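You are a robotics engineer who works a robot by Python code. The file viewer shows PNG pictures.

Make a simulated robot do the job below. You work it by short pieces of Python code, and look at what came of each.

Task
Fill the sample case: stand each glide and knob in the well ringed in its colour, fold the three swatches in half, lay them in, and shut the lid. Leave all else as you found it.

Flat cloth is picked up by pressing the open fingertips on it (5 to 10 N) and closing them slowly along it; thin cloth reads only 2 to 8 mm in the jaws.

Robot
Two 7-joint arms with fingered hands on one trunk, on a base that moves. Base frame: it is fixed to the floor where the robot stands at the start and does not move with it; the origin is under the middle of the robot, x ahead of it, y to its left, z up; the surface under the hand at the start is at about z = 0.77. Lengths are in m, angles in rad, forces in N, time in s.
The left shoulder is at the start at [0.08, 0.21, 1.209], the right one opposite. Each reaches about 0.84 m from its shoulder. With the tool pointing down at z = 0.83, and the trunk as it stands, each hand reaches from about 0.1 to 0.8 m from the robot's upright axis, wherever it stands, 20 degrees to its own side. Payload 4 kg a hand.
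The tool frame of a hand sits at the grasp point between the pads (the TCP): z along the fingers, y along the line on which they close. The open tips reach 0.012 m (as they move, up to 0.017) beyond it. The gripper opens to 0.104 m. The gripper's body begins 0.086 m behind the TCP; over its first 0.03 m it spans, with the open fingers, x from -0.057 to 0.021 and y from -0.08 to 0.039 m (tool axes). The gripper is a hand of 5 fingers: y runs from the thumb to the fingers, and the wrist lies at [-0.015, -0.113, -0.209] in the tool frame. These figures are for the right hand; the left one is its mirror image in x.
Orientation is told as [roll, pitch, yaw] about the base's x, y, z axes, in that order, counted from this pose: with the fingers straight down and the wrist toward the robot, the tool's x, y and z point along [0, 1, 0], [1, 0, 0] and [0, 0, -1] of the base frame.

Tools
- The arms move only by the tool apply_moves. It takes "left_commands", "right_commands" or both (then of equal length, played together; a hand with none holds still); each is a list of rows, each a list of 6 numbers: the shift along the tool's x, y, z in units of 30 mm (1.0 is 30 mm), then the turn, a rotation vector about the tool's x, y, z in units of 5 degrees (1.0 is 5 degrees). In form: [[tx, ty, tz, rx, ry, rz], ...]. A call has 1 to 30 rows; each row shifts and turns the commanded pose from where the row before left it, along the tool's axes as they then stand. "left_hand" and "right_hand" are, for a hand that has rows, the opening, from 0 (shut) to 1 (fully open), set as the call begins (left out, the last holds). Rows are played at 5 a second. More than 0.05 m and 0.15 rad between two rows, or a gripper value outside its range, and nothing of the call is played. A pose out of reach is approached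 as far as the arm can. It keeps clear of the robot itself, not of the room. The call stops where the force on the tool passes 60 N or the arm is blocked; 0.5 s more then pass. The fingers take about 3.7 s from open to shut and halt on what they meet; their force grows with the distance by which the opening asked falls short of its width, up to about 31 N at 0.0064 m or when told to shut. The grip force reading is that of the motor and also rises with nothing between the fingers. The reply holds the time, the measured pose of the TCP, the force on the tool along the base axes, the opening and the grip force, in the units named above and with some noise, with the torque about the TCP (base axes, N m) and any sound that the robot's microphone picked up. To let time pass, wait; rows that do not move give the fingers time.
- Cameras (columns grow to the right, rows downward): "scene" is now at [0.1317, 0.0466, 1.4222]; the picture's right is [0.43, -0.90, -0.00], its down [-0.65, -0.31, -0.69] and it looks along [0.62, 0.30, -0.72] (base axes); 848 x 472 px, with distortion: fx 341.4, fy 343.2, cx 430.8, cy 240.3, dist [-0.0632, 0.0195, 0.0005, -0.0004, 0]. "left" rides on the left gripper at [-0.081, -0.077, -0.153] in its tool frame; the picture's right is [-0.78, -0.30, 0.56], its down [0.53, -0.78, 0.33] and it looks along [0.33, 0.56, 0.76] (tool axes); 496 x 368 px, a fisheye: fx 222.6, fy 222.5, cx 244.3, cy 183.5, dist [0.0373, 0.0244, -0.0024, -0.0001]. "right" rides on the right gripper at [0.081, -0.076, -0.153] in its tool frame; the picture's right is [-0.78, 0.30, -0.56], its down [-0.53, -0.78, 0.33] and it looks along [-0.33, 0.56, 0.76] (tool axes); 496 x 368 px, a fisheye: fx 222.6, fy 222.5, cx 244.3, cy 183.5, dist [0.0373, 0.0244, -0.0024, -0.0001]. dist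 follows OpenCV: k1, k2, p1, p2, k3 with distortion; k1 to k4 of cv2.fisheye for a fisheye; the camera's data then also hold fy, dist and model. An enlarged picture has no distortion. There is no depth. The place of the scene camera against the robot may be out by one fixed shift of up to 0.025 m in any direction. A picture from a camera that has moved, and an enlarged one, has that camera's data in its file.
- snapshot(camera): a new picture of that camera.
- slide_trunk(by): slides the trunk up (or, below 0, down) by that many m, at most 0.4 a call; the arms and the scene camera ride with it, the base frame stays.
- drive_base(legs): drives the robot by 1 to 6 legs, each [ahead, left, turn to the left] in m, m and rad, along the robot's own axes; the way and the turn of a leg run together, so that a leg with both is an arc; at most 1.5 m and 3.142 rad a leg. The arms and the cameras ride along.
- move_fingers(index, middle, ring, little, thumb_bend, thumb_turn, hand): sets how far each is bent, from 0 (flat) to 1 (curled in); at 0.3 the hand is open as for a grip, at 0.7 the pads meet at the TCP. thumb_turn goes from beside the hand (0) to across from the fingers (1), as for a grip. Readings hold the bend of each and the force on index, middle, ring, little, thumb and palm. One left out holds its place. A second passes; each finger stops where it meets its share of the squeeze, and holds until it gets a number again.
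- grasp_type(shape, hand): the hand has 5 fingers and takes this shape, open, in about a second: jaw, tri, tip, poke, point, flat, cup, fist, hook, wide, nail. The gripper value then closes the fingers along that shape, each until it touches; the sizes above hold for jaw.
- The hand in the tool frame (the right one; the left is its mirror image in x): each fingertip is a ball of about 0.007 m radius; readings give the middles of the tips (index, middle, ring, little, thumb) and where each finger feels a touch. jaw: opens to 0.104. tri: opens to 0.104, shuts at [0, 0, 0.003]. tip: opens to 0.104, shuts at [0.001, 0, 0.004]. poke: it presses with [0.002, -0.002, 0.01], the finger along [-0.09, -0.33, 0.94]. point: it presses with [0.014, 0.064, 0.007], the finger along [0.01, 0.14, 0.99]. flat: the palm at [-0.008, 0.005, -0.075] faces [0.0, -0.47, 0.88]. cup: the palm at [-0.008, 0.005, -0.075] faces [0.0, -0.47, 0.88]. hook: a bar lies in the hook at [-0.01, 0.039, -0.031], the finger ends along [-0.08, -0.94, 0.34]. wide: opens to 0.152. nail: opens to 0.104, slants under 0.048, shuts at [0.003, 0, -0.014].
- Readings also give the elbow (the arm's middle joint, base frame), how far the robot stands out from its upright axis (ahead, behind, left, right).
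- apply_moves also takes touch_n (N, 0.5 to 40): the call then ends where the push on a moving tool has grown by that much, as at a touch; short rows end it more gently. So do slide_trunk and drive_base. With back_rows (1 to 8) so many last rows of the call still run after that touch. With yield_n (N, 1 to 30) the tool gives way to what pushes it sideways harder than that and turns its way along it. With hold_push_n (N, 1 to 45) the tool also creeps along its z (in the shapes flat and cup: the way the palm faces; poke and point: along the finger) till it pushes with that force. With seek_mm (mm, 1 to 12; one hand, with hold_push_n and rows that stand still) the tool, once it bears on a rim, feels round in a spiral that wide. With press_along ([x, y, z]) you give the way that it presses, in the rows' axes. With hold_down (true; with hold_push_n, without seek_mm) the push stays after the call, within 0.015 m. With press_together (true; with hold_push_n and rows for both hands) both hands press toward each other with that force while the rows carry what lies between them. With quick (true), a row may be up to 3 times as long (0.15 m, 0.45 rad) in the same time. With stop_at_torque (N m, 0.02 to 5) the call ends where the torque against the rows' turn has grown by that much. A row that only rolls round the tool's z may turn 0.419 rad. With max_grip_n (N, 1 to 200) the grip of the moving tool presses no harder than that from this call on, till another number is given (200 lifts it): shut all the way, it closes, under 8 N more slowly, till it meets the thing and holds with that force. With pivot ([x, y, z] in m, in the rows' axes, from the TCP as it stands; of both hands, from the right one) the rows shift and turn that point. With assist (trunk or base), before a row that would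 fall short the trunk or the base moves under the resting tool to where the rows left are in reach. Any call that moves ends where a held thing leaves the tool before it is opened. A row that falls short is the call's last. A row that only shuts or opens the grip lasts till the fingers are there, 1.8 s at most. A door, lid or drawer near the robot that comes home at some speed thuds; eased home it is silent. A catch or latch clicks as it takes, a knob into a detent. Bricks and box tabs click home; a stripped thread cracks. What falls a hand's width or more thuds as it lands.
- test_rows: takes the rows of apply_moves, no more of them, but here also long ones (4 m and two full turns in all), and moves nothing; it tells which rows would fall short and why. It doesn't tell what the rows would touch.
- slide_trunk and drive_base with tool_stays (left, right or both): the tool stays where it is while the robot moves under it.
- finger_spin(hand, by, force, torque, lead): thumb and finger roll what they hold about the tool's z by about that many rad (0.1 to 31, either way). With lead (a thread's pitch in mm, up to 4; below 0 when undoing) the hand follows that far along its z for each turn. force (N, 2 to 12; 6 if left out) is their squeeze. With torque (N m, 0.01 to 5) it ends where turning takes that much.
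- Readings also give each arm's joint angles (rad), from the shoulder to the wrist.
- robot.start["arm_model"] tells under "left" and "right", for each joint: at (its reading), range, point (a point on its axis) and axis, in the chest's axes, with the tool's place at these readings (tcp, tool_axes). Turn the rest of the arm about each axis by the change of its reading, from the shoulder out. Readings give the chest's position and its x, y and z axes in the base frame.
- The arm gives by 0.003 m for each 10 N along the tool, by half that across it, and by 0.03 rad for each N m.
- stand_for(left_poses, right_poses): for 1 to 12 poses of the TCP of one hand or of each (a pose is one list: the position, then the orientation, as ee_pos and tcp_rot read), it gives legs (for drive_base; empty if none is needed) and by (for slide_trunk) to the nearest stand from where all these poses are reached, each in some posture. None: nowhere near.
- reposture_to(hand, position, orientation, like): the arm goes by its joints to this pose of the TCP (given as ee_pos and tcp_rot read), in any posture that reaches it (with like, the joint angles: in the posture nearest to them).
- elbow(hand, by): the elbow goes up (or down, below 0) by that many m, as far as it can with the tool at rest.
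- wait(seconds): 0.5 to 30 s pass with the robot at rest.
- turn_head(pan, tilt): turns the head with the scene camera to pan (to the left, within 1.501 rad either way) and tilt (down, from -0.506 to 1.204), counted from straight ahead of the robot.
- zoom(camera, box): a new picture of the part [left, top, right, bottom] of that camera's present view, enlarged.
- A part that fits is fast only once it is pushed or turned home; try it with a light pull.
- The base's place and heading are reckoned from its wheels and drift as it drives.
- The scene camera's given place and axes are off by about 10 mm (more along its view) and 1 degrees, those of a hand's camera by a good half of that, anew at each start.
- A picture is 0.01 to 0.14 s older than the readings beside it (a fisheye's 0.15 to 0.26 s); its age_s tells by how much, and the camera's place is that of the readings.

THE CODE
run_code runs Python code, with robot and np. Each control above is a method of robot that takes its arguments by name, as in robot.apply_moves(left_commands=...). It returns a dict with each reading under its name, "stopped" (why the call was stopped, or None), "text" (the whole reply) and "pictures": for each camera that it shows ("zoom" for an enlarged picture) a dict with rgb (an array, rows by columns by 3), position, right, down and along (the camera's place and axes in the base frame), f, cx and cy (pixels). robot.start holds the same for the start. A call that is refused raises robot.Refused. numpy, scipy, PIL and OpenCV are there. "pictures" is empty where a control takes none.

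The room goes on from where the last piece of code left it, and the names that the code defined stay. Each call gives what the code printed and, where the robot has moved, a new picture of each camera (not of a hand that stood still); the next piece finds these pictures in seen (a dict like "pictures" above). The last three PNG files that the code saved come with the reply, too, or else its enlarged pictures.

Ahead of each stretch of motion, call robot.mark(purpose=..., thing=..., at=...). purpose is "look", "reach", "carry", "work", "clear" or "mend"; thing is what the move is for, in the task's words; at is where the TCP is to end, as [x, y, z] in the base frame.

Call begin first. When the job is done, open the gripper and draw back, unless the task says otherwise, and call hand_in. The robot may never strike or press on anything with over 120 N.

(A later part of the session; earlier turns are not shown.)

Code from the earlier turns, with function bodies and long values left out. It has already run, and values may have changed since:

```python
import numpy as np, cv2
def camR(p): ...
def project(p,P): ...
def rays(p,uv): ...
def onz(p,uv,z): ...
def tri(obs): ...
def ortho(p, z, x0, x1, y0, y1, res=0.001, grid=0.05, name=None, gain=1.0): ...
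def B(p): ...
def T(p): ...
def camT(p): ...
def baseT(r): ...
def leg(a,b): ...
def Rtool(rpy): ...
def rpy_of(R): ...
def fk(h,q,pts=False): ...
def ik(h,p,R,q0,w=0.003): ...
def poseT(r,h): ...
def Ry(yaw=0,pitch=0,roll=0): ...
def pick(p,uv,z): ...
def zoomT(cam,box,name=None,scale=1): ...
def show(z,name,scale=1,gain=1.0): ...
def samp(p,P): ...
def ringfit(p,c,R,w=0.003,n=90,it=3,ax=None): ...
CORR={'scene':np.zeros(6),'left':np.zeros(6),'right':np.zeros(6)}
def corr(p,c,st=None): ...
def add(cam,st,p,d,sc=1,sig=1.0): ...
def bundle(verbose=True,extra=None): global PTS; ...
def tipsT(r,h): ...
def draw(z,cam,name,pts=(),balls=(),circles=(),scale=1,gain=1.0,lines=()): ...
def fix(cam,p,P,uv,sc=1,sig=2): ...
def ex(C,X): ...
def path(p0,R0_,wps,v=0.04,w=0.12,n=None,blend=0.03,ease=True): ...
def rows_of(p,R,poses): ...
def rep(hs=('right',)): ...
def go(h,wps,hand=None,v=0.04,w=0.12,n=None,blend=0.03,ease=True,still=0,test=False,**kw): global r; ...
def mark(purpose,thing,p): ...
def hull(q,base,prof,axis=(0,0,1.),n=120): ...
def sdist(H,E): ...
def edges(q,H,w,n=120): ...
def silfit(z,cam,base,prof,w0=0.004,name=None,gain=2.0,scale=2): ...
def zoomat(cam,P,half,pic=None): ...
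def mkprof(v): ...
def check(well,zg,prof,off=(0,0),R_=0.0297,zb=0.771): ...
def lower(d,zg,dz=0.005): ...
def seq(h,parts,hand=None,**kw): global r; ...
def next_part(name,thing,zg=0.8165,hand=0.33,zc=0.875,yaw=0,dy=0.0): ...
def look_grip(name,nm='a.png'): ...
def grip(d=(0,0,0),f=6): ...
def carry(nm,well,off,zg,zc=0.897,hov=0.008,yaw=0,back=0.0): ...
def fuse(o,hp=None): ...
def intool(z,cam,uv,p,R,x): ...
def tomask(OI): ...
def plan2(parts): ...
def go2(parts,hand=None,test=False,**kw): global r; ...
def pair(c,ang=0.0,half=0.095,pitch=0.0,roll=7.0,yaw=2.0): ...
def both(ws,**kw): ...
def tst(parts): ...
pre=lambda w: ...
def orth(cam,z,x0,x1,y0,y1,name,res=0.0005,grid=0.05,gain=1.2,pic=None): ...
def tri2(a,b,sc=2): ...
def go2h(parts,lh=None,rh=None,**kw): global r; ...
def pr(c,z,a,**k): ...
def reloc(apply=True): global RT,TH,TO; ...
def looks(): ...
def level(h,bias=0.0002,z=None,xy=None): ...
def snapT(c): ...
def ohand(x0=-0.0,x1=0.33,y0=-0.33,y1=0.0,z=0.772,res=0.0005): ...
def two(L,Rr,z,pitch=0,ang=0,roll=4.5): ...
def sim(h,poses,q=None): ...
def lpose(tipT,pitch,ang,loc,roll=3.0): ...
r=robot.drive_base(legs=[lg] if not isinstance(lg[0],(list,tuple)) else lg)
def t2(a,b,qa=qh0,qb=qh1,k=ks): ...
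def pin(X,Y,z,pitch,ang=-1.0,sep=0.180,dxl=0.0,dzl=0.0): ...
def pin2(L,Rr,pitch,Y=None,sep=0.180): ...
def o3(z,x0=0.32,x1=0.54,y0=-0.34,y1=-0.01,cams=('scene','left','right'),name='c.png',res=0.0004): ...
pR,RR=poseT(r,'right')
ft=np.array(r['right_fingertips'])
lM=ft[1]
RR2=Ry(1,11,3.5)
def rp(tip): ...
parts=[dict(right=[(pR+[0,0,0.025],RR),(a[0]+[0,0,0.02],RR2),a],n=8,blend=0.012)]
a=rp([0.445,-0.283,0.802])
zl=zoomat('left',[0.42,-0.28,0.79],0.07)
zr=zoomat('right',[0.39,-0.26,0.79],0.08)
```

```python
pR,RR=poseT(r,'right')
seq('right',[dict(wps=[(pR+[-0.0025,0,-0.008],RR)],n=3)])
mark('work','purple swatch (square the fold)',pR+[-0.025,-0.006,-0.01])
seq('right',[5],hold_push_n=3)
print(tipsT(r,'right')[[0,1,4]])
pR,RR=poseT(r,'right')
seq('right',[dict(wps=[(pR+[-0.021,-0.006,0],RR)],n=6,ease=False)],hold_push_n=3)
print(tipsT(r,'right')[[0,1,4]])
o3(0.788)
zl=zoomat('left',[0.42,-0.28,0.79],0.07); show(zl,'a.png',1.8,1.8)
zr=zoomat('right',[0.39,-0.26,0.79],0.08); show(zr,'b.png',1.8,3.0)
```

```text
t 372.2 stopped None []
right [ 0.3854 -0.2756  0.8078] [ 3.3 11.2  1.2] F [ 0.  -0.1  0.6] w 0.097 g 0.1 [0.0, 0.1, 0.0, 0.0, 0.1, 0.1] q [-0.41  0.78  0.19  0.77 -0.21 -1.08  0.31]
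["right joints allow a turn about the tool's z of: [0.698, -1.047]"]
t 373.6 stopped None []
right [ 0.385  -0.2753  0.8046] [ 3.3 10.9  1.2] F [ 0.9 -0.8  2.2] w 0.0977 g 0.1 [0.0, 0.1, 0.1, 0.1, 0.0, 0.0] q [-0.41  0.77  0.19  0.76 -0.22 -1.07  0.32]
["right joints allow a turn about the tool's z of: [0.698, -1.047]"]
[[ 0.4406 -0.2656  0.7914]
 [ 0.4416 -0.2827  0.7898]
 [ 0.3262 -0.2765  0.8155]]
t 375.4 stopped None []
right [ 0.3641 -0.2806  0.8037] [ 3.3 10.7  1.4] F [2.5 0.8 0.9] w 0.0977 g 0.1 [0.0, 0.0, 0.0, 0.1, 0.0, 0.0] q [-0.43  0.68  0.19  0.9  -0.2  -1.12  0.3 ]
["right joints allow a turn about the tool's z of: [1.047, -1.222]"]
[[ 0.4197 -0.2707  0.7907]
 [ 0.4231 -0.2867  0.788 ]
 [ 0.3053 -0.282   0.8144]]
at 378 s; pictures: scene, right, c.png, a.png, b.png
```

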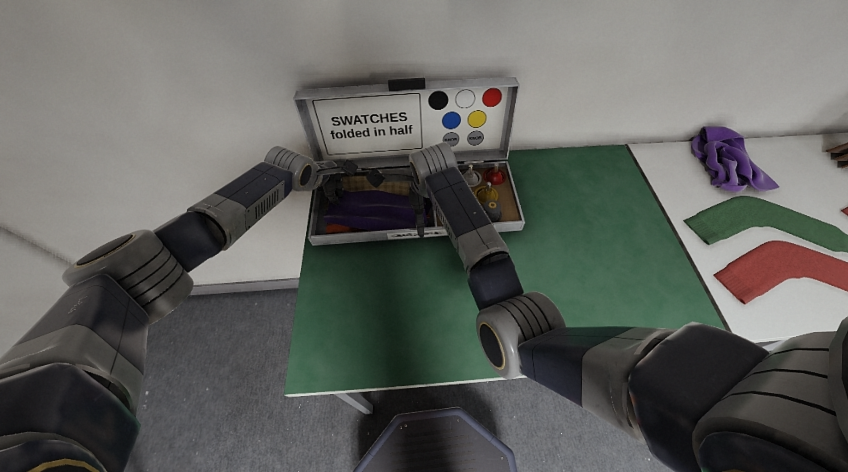

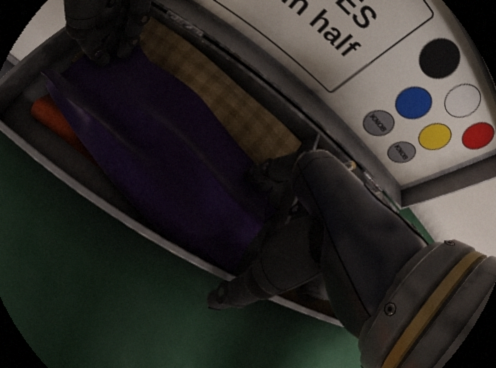

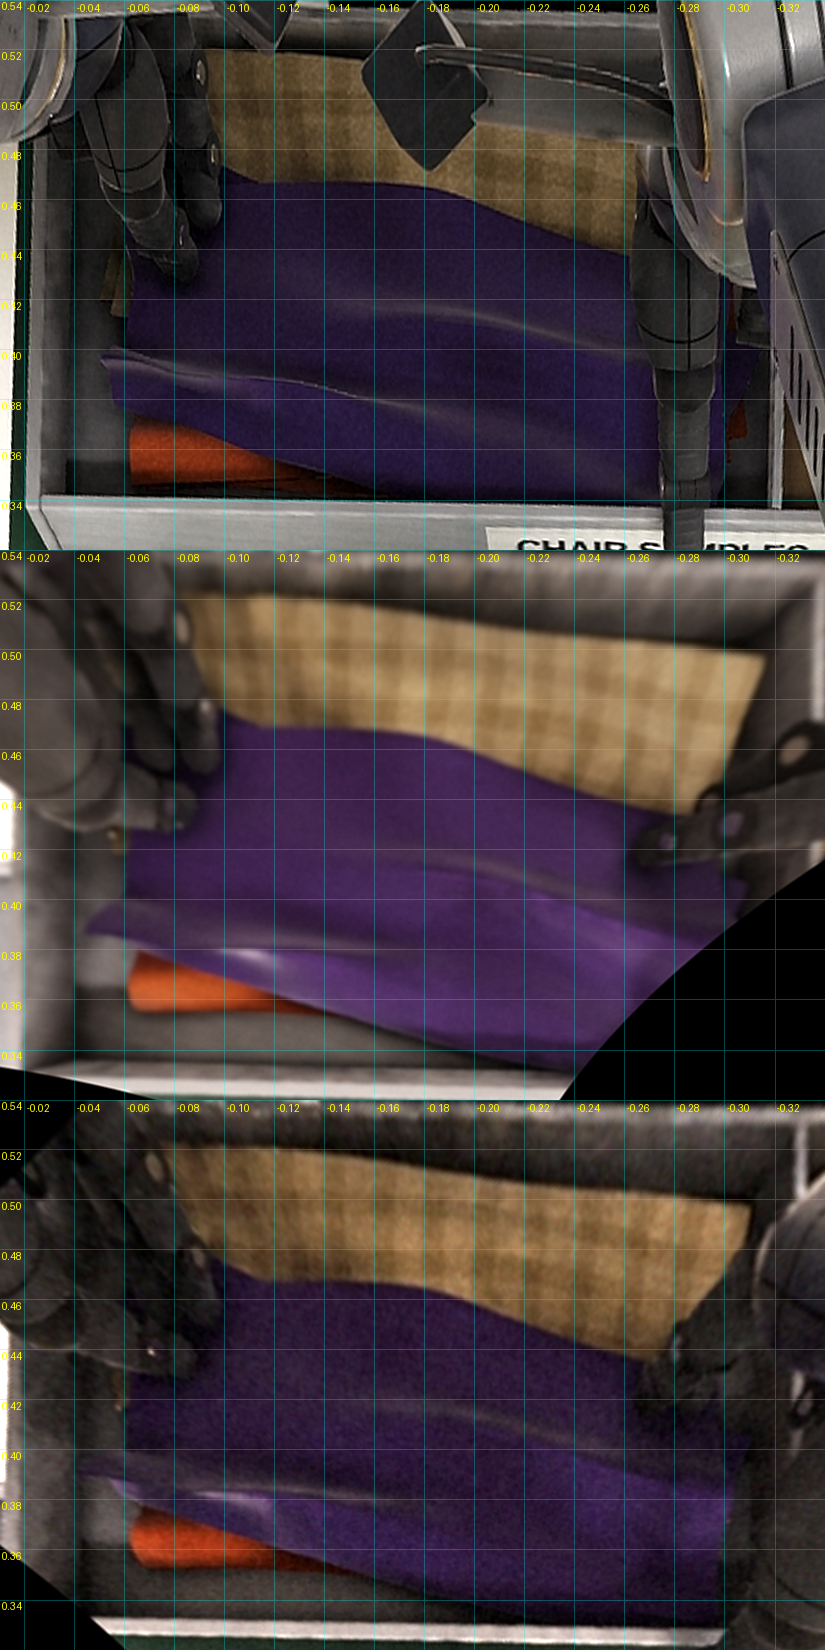

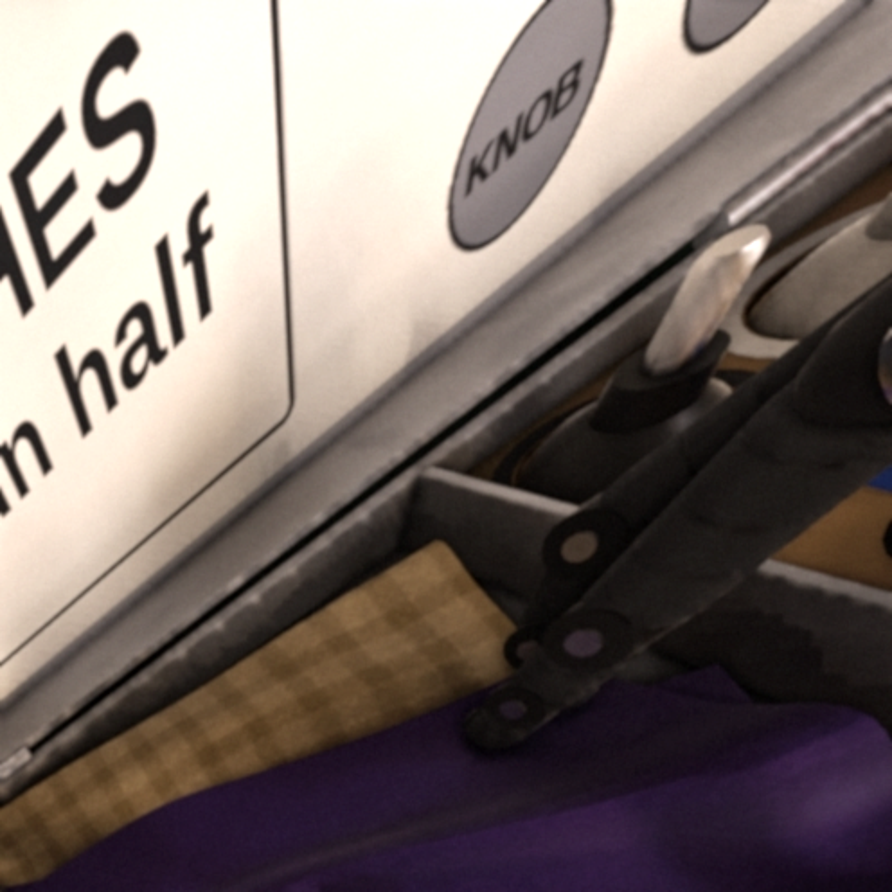

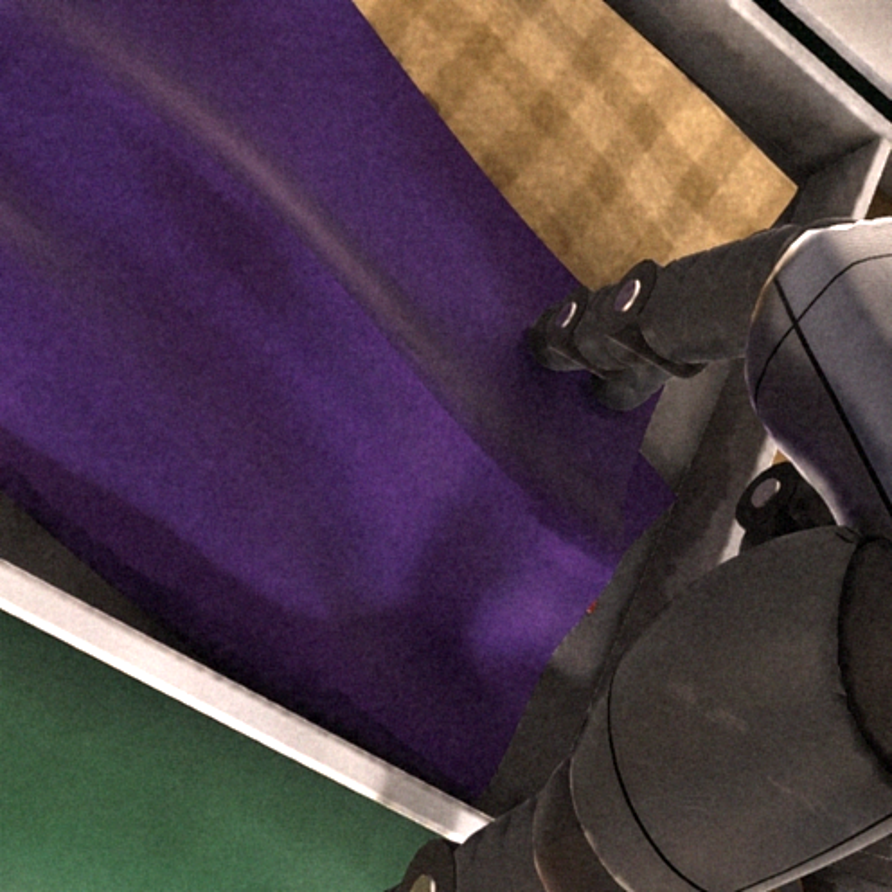

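```python
zr=zoomat('right',[0.35,-0.27,0.785],0.045); show(zr,'a.png',1.8,3.6)
zr2=zoomat('right',[0.41,-0.08,0.79],0.07); show(zr2,'b.png',1.8,3.2)
zs=zoomat('scene',[0.41,-0.30,0.785],0.06); show(zs,'c.png',1.3,2.6)
```

```text
at 381 s; pictures: a.png, b.png, c.png
```

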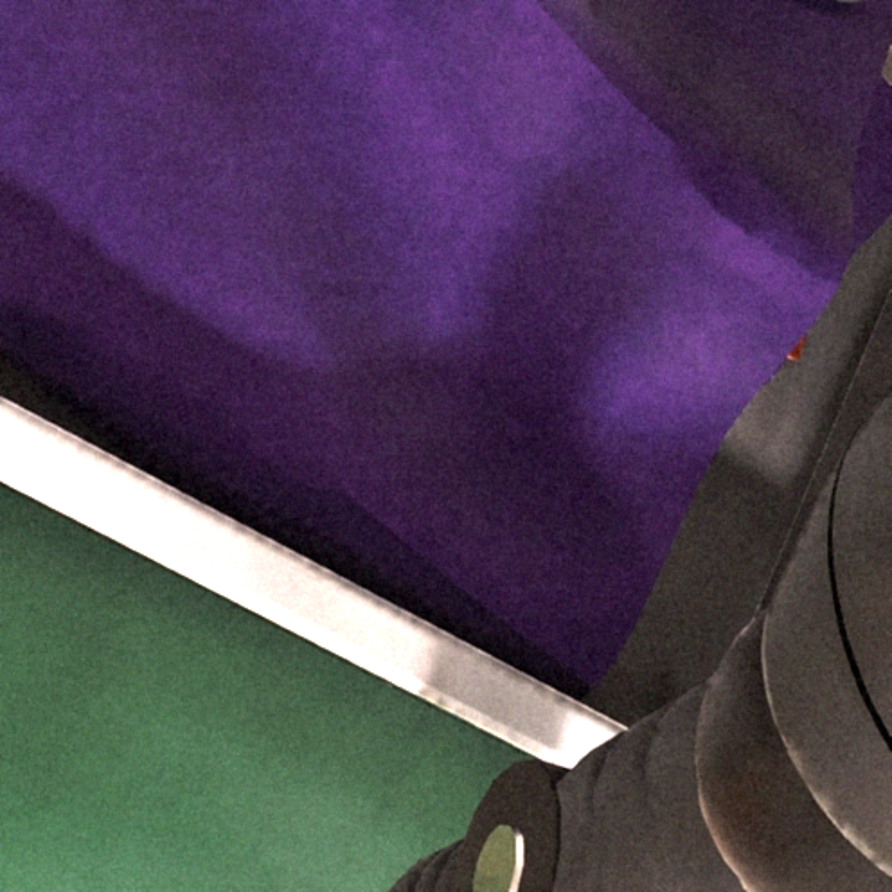

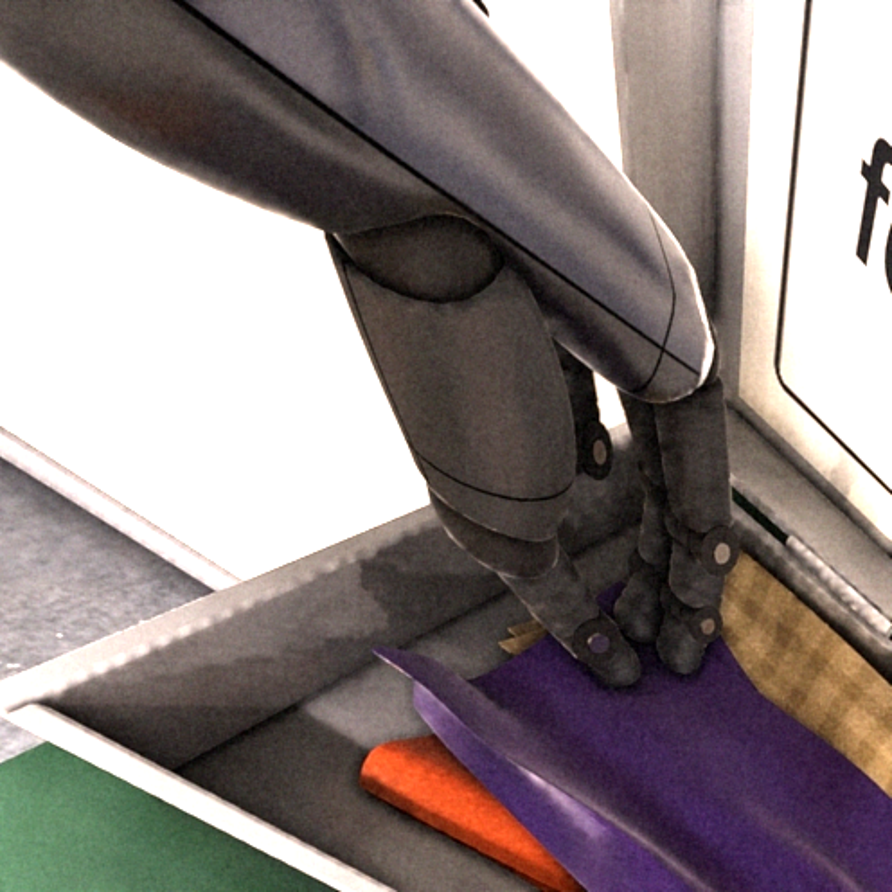

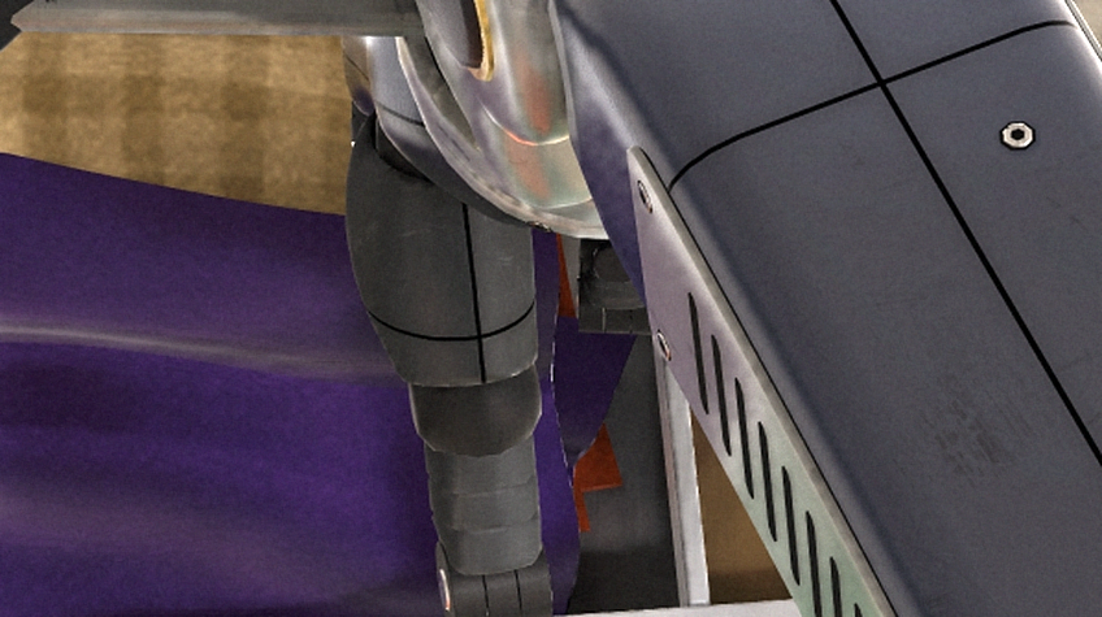

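```python
pR,RR=poseT(r,'right')
RR3=Ry(1,11,3.0)
a=(np.array([0.399,-0.3075,0.803])-RR3@lM,RR3)
mark('mend','purple swatch (draw the lower corner back)',a[0])
seq('right',[dict(wps=[(pR+[0,0,0.02],RR),(a[0]+[0.002,0.002,0.008],RR3),a],n=6,blend=0.008)])
r=robot.move_fingers(index=0.1,hand='right'); rep(('right',))
print(tipsT(r,'right'),r['right_bend'])
o3(0.785,y0=-0.36,y1=-0.2,x0=0.32,x1=0.52,res=0.0003)
zs=zoomat('scene',[0.41,-0.30,0.785],0.06); show(zs,'a.png',1.3,2.6)
zr=zoomat('right',[0.40,-0.30,0.79],0.05); show(zr,'b.png',1.8,3.4)
```

```text
t 383.1 stopped None []
right [ 0.3401 -0.3012  0.8174] [ 3.4 11.2  0.7] F [ 0.9 -2.1 -3.2] w 0.0972 g 0.0 [0.1, 0.1, 0.1, 0.0, 0.0, 0.1] q [-0.42  0.59  0.2   1.1  -0.18 -1.22  0.28]
["right joints allow a turn about the tool's z of: [1.222, -1.396]"]
t 384.5 stopped None []
right [ 0.3401 -0.301   0.8175] [ 3.4 11.2  0.7] F [ 0.9 -2.1 -3.2] w 0.1311 g 0.1 [0.1, 0.1, 0.0, 0.0, 0.0, 0.0] q [-0.42  0.59  0.2   1.1  -0.18 -1.22  0.28]
[[ 0.4262 -0.2907  0.8145]
 [ 0.3973 -0.3088  0.8016]
 [ 0.344  -0.3293  0.8715]
 [ 0.3443 -0.342   0.8773]
 [ 0.2814 -0.3016  0.8288]] [0.09, 0.3, 0.95, 0.96, 0.34, 0.97]
at 384 s; pictures: scene, right, a.png, b.png
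```

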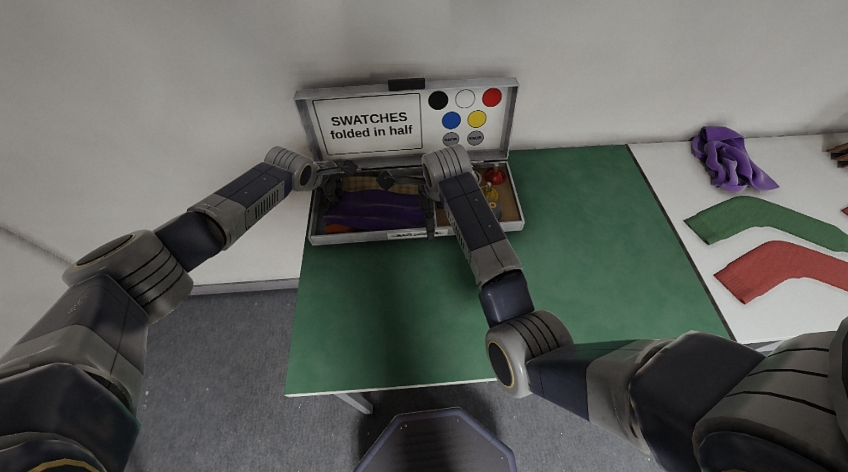

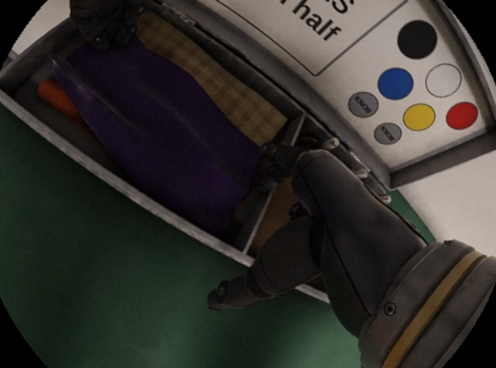

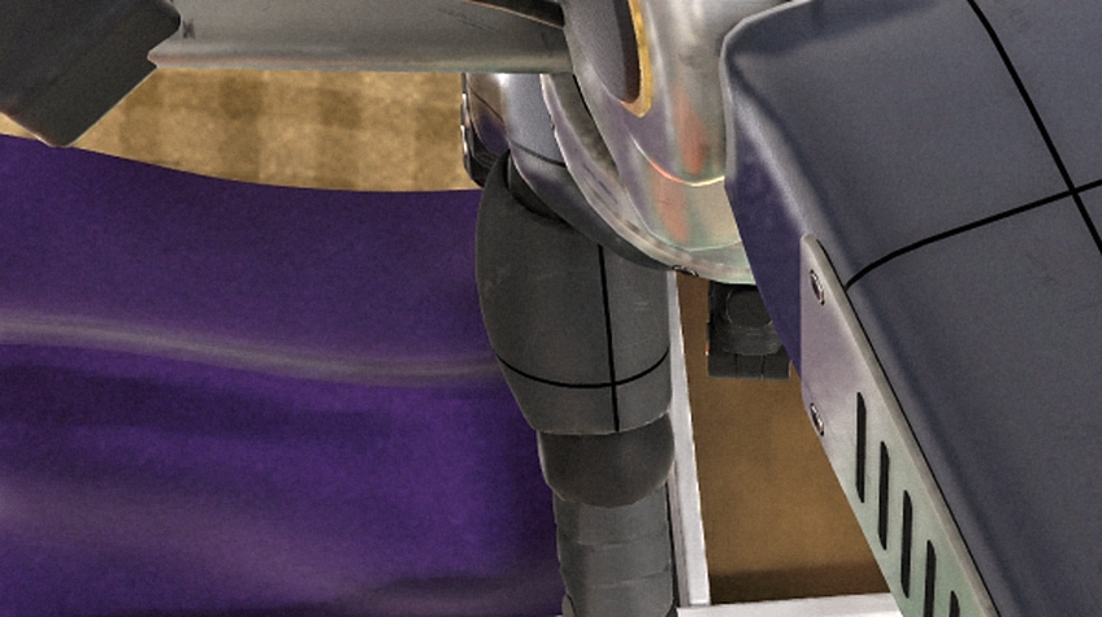

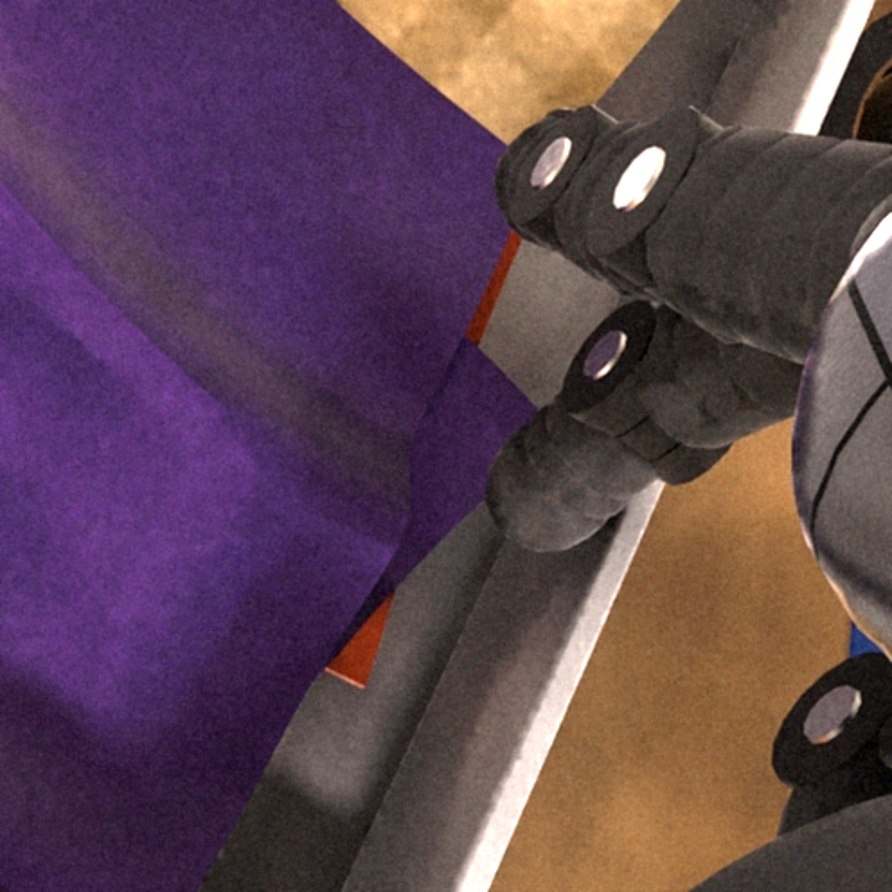

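```python
q=corr(zr,CORR['right']); k=1/1.8
for n,uv,zz in [('bottom edge at top side',(467,340),0.781),('edge by finger',(535,410),0.779),('side by finger',(487,505),0.779),('side low',(390,597),0.781),('top side edge',(412,440),0.792),('top side edge2',(515,235),0.785),('divider foot',(500,545),0.776),('divider top',(600,590),0.802),('orange corner',(366,686),0.777)]:
    print(n,onz(q,(uv[0]*k,uv[1]*k),zz)[0].round(4))
print(project(q,[[0.3973,-0.3088,0.779],[0.401,-0.3088,0.779],[0.3973,-0.3088,0.8016]])*1.8)
```

```text
bottom edge at top side [ 0.4187 -0.3003  0.781 ]
edge by finger [ 0.4171 -0.3131  0.779 ]
side by finger [ 0.4024 -0.3125  0.779 ]
side low [ 0.3845 -0.3054  0.781 ]
top side edge [ 0.3978 -0.2957  0.792 ]
top side edge2 [ 0.4326 -0.2987  0.785 ]
divider foot [ 0.4002 -0.3175  0.776 ]
divider top [ 0.3904 -0.3198  0.802 ]
orange corner [ 0.375  -0.3088  0.777 ]
[[447.2143 524.1226]
 [458.9094 498.7215]
 [544.021  487.3749]]
at 384 s; pictures: none, as the robot has not moved
```

```python
pR,RR=poseT(r,'right')
seq('right',[dict(wps=[(pR+[0.009,0.0005,-0.004],RR),(pR+[0.009,0.0005,-0.0145],RR)],n=4,blend=0.004)])
mark('work','purple swatch (draw the lower corner back)',pR+[0.036,0.003,-0.017])
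seq('right',[4],hold_push_n=2.5)
print(tipsT(r,'right')[[0,1,4]])
pR,RR=poseT(r,'right')
seq('right',[dict(wps=[(pR+[0.027,0.0015,0],RR)],n=7,ease=False)],hold_push_n=2.5)
print(tipsT(r,'right')[[0,1,4]])
o3(0.785)
zl=zoomat('left',[0.43,-0.28,0.79],0.07); show(zl,'a.png',1.8,1.8)
zr=zoomat('right',[0.40,-0.28,0.79],0.08); show(zr,'b.png',1.8,3.2)
```

```text
t 385.8 stopped None []
right [ 0.3491 -0.3008  0.8028] [ 3.3 11.4  0.7] F [ 0.6 -2.5 -1.9] w 0.1312 g 0.1 [0.0, 0.1, 0.0, 0.0, 0.0, 0.1] q [-0.41  0.61  0.2   1.01 -0.18 -1.17  0.28]
["right joints allow a turn about the tool's z of: [1.047, -1.396]"]
t 386.9 stopped None []
right [ 0.3489 -0.2999  0.7996] [ 3.3 10.9  0.7] F [ 0.3 -3.2  1.5] w 0.1312 g 0.1 [0.1, 0.0, 0.1, 0.0, 0.0, 0.0] q [-0.41  0.61  0.2   1.01 -0.18 -1.15  0.28]
["right joints allow a turn about the tool's z of: [1.047, -1.396]"]
[[ 0.435  -0.2897  0.7971]
 [ 0.4067 -0.3078  0.7851]
 [ 0.2901 -0.3006  0.8105]]
t 388.6 stopped None []
right [ 0.3746 -0.2987  0.7989] [ 3.2 11.   0.6] F [-3.2 -2.2  6.8] w 0.1314 g 0.5 [0.0, 0.0, 0.0, 0.1, 0.2, 0.0] q [-0.38  0.7   0.19  0.85 -0.19 -1.09  0.28]
["right joints allow a turn about the tool's z of: [0.873, -1.047]"]
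[[ 0.4607 -0.2886  0.7962]
 [ 0.4239 -0.3073  0.7853]
 [ 0.3158 -0.2992  0.8099]]
at 389 s; pictures: scene, right, c.png, a.png, b.png
```

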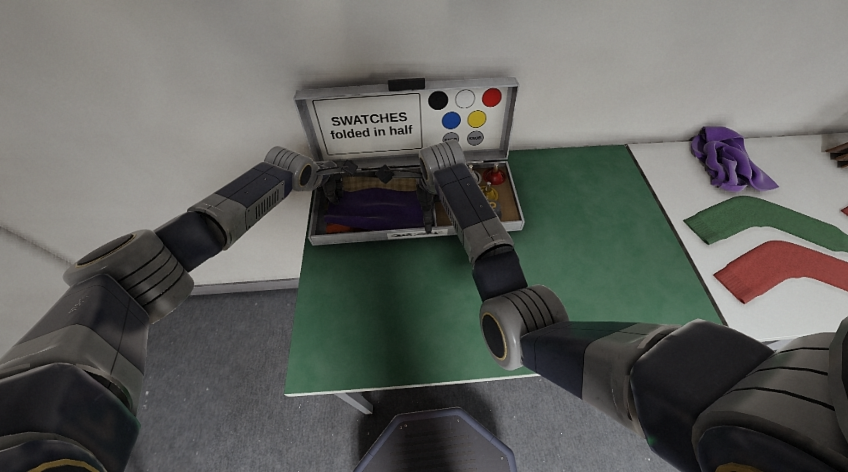

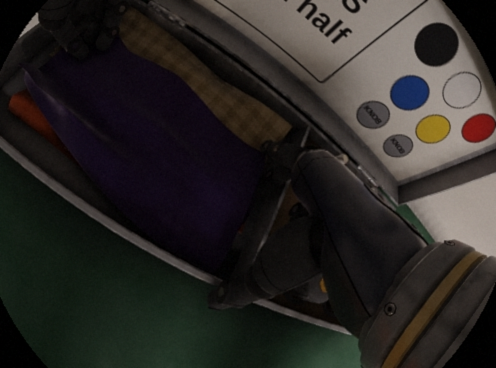

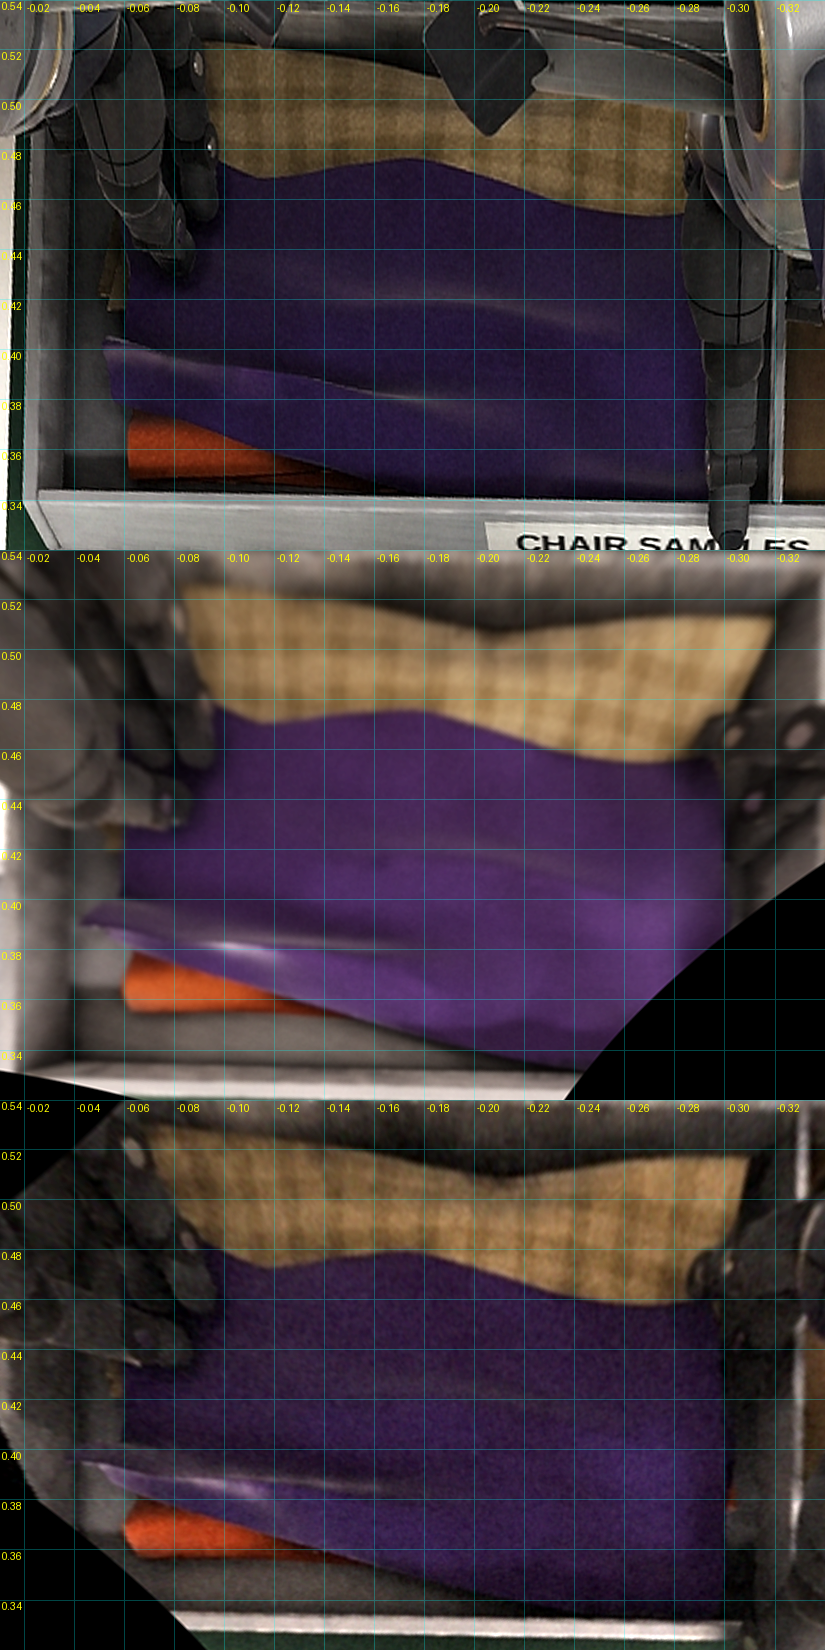

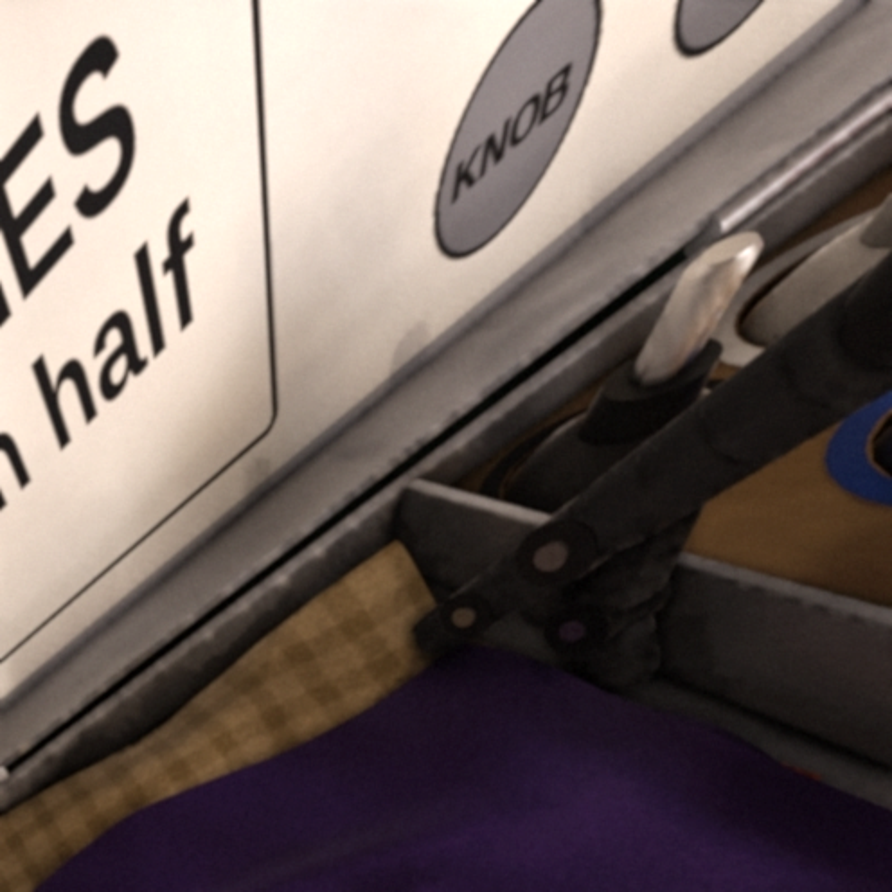

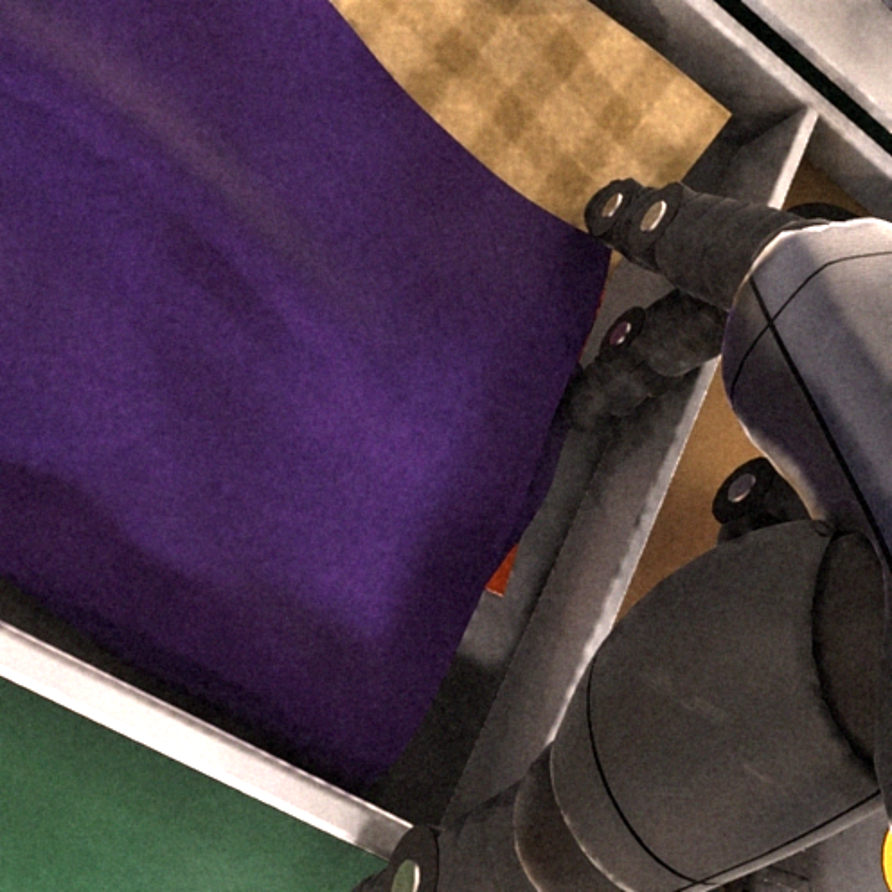

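```python
pL,RL=poseT(r,'left'); pR,RR=poseT(r,'right')
mark('clear','purple swatch',pR+[-0.02,0,0.06])
go2h([dict(left=[(pL+[0,0,0.02],RL),(pL+[-0.012,0.012,0.042],RL)],right=[(pR+[-0.004,0,0.025],RR),(pR+[-0.012,0.004,0.06],Ry(1,4,3.5))],n=6,blend=0.01)])
o3(0.785)
zl=zoomat('left',[0.43,-0.27,0.79],0.08); show(zl,'a.png',1.8,1.8)
zr=zoomat('right',[0.43,-0.08,0.79],0.08); show(zr,'b.png',1.8,3.2)
```

```text
t 390.1 stopped None []
left [ 0.4355 -0.069   0.8345] [-2.8  1.5 -2.6] F [ 0.8 -0.9 -0.6] w 0.0063 g 0.1 [0.0, 0.0, 0.0, 0.0, 0.1, 0.0] q [ 0.48  1.09 -1.5   0.87  0.89 -0.73  0.52]
right [ 0.3632 -0.2948  0.8562] [3.3 4.7 1.1] F [-0.9 -0.4 -1. ] w 0.1314 g 0.1 [0.0, 0.1, 0.0, 0.0, 0.0, 0.1] q [-0.43  0.61  0.18  1.16 -0.2  -1.2   0.28]
["left joints allow a turn about the tool's z of: [0.873, -1.222]", "right joints allow a turn about the tool's z of: [1.396, -1.571]"]
at 390 s; pictures: scene, right, left, c.png, a.png, b.png
```

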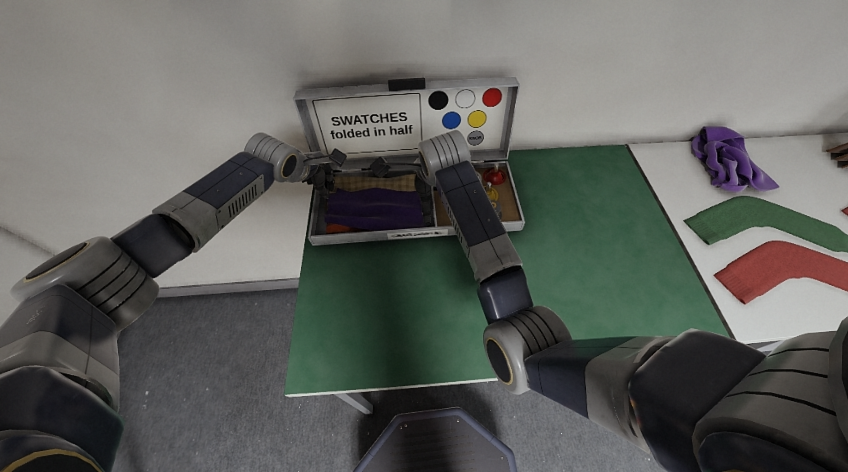

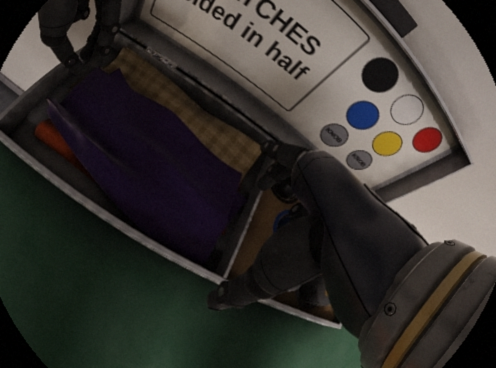

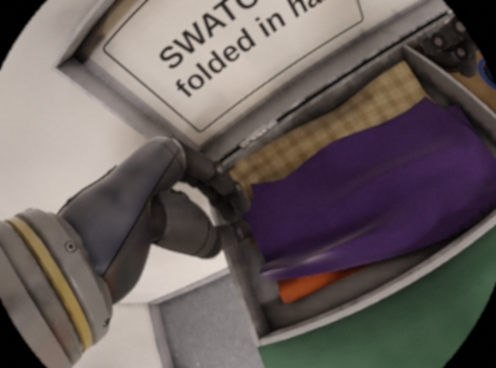

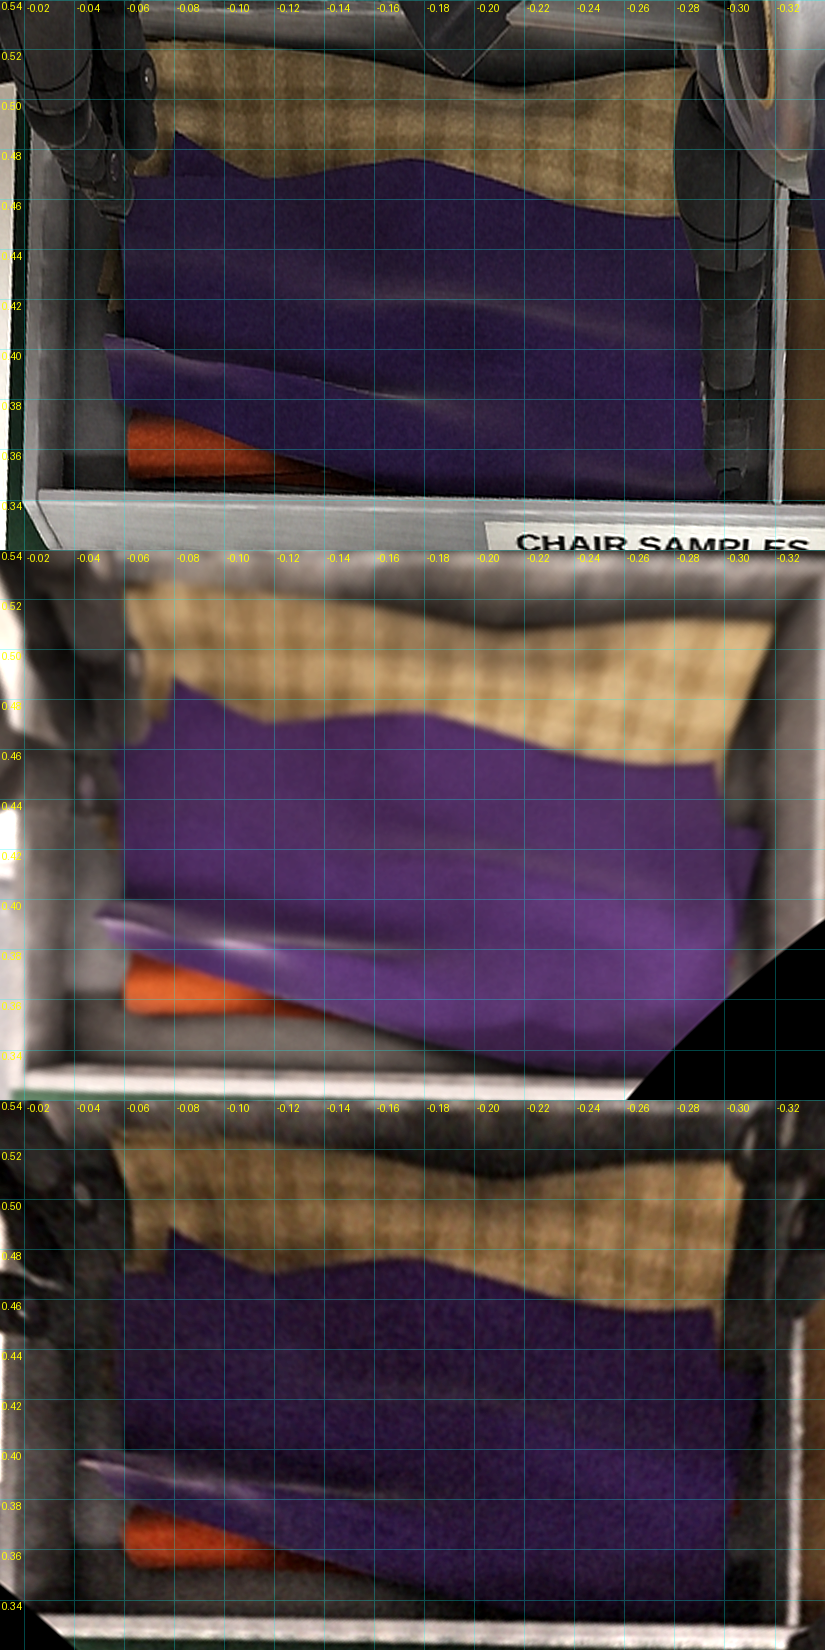

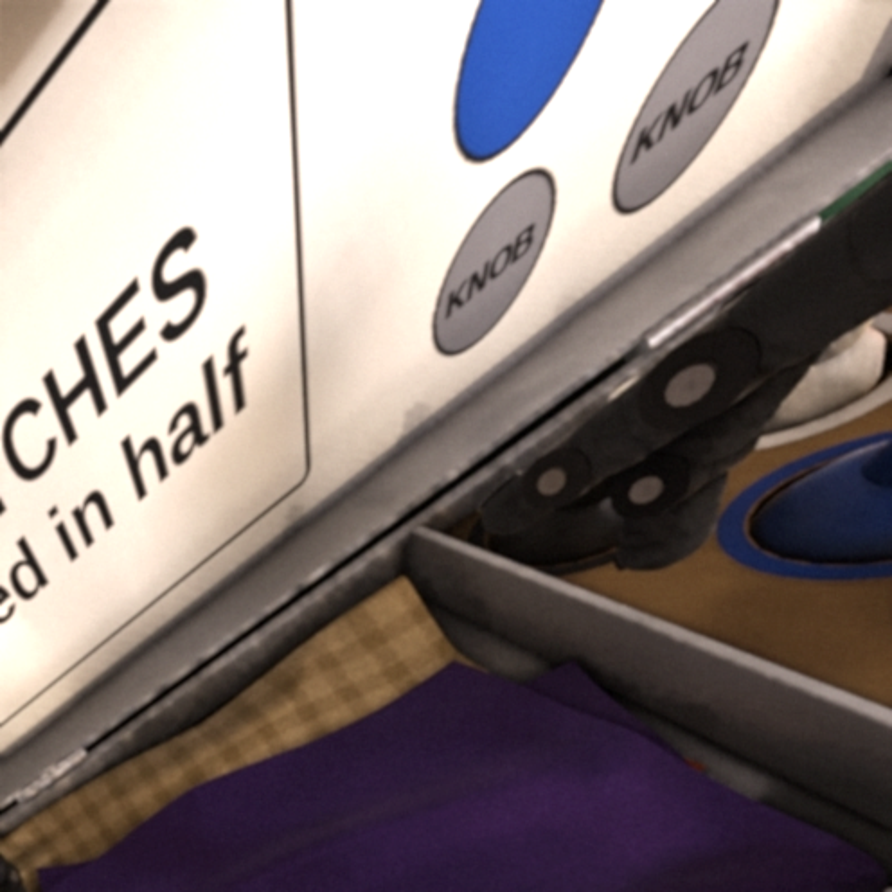

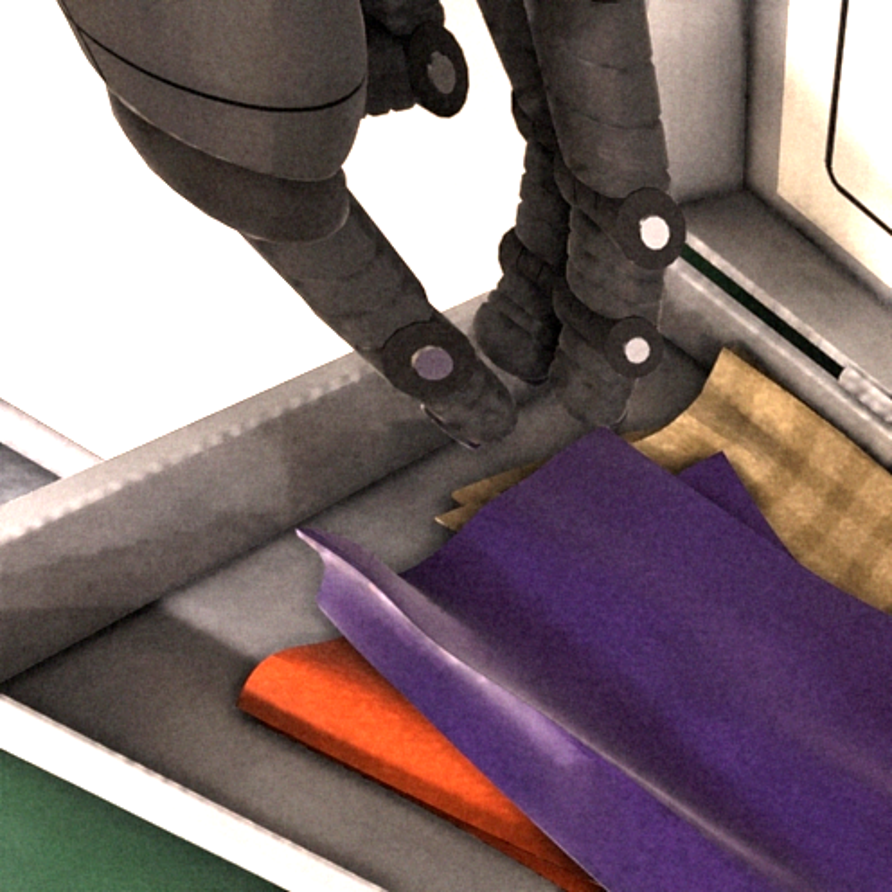

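```python
mark('mend','purple swatch (square the fold)',[0.39,-0.281,0.805])
r=robot.move_fingers(index=0.92,hand='right')
ft=np.array(r['right_fingertips']); lM=ft[1]; print(ft)
RR4=Ry(1,10,3.0)
def rp(tip): return (np.array(tip)-RR4@lM,RR4)
a=rp([0.447,-0.287,0.7915]); print(a[0],[(a[0]+RR4@t).round(3) for t in ft])
seq('right',[dict(wps=[rp([0.445,-0.287,0.812]),a],n=6,blend=0.008)])
print(tipsT(r,'right')[[0,1,4]])
zl=zoomat('left',[0.44,-0.28,0.79],0.06); show(zl,'a.png',1.8,1.8)
zr=zoomat('right',[0.44,-0.29,0.79],0.05); show(zr,'b.png',1.8,3.2)
```

```text
[[ 0.0092  0.0251  0.0036]
 [-0.0091  0.059   0.0036]
 [-0.0252 -0.0071 -0.0552]
 [-0.0375 -0.008  -0.0617]
 [ 0.     -0.0598  0.0004]]
[ 0.3895 -0.2791  0.8058] [array([ 0.413, -0.269,  0.798]), array([ 0.447, -0.287,  0.792]), array([ 0.392, -0.307,  0.86 ]), array([ 0.393, -0.32 ,  0.866]), array([ 0.331, -0.28 ,  0.816])]
t 393.1 stopped None []
right [ 0.3903 -0.2791  0.8056] [3.  9.8 1.2] F [-1.2 -0.4  0. ] w 0.0398 g 0.0 [0.0, 0.1, 0.1, 0.0, 0.1, 0.0] q [-0.4   0.77  0.17  0.77 -0.21 -1.06  0.31]
["right joints allow a turn about the tool's z of: [0.873, -1.047]"]
[[ 0.3788 -0.2774  0.84  ]
 [ 0.4479 -0.2868  0.7916]
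 [ 0.3313 -0.2803  0.8154]]
at 393 s; pictures: scene, right, a.png, b.png
```

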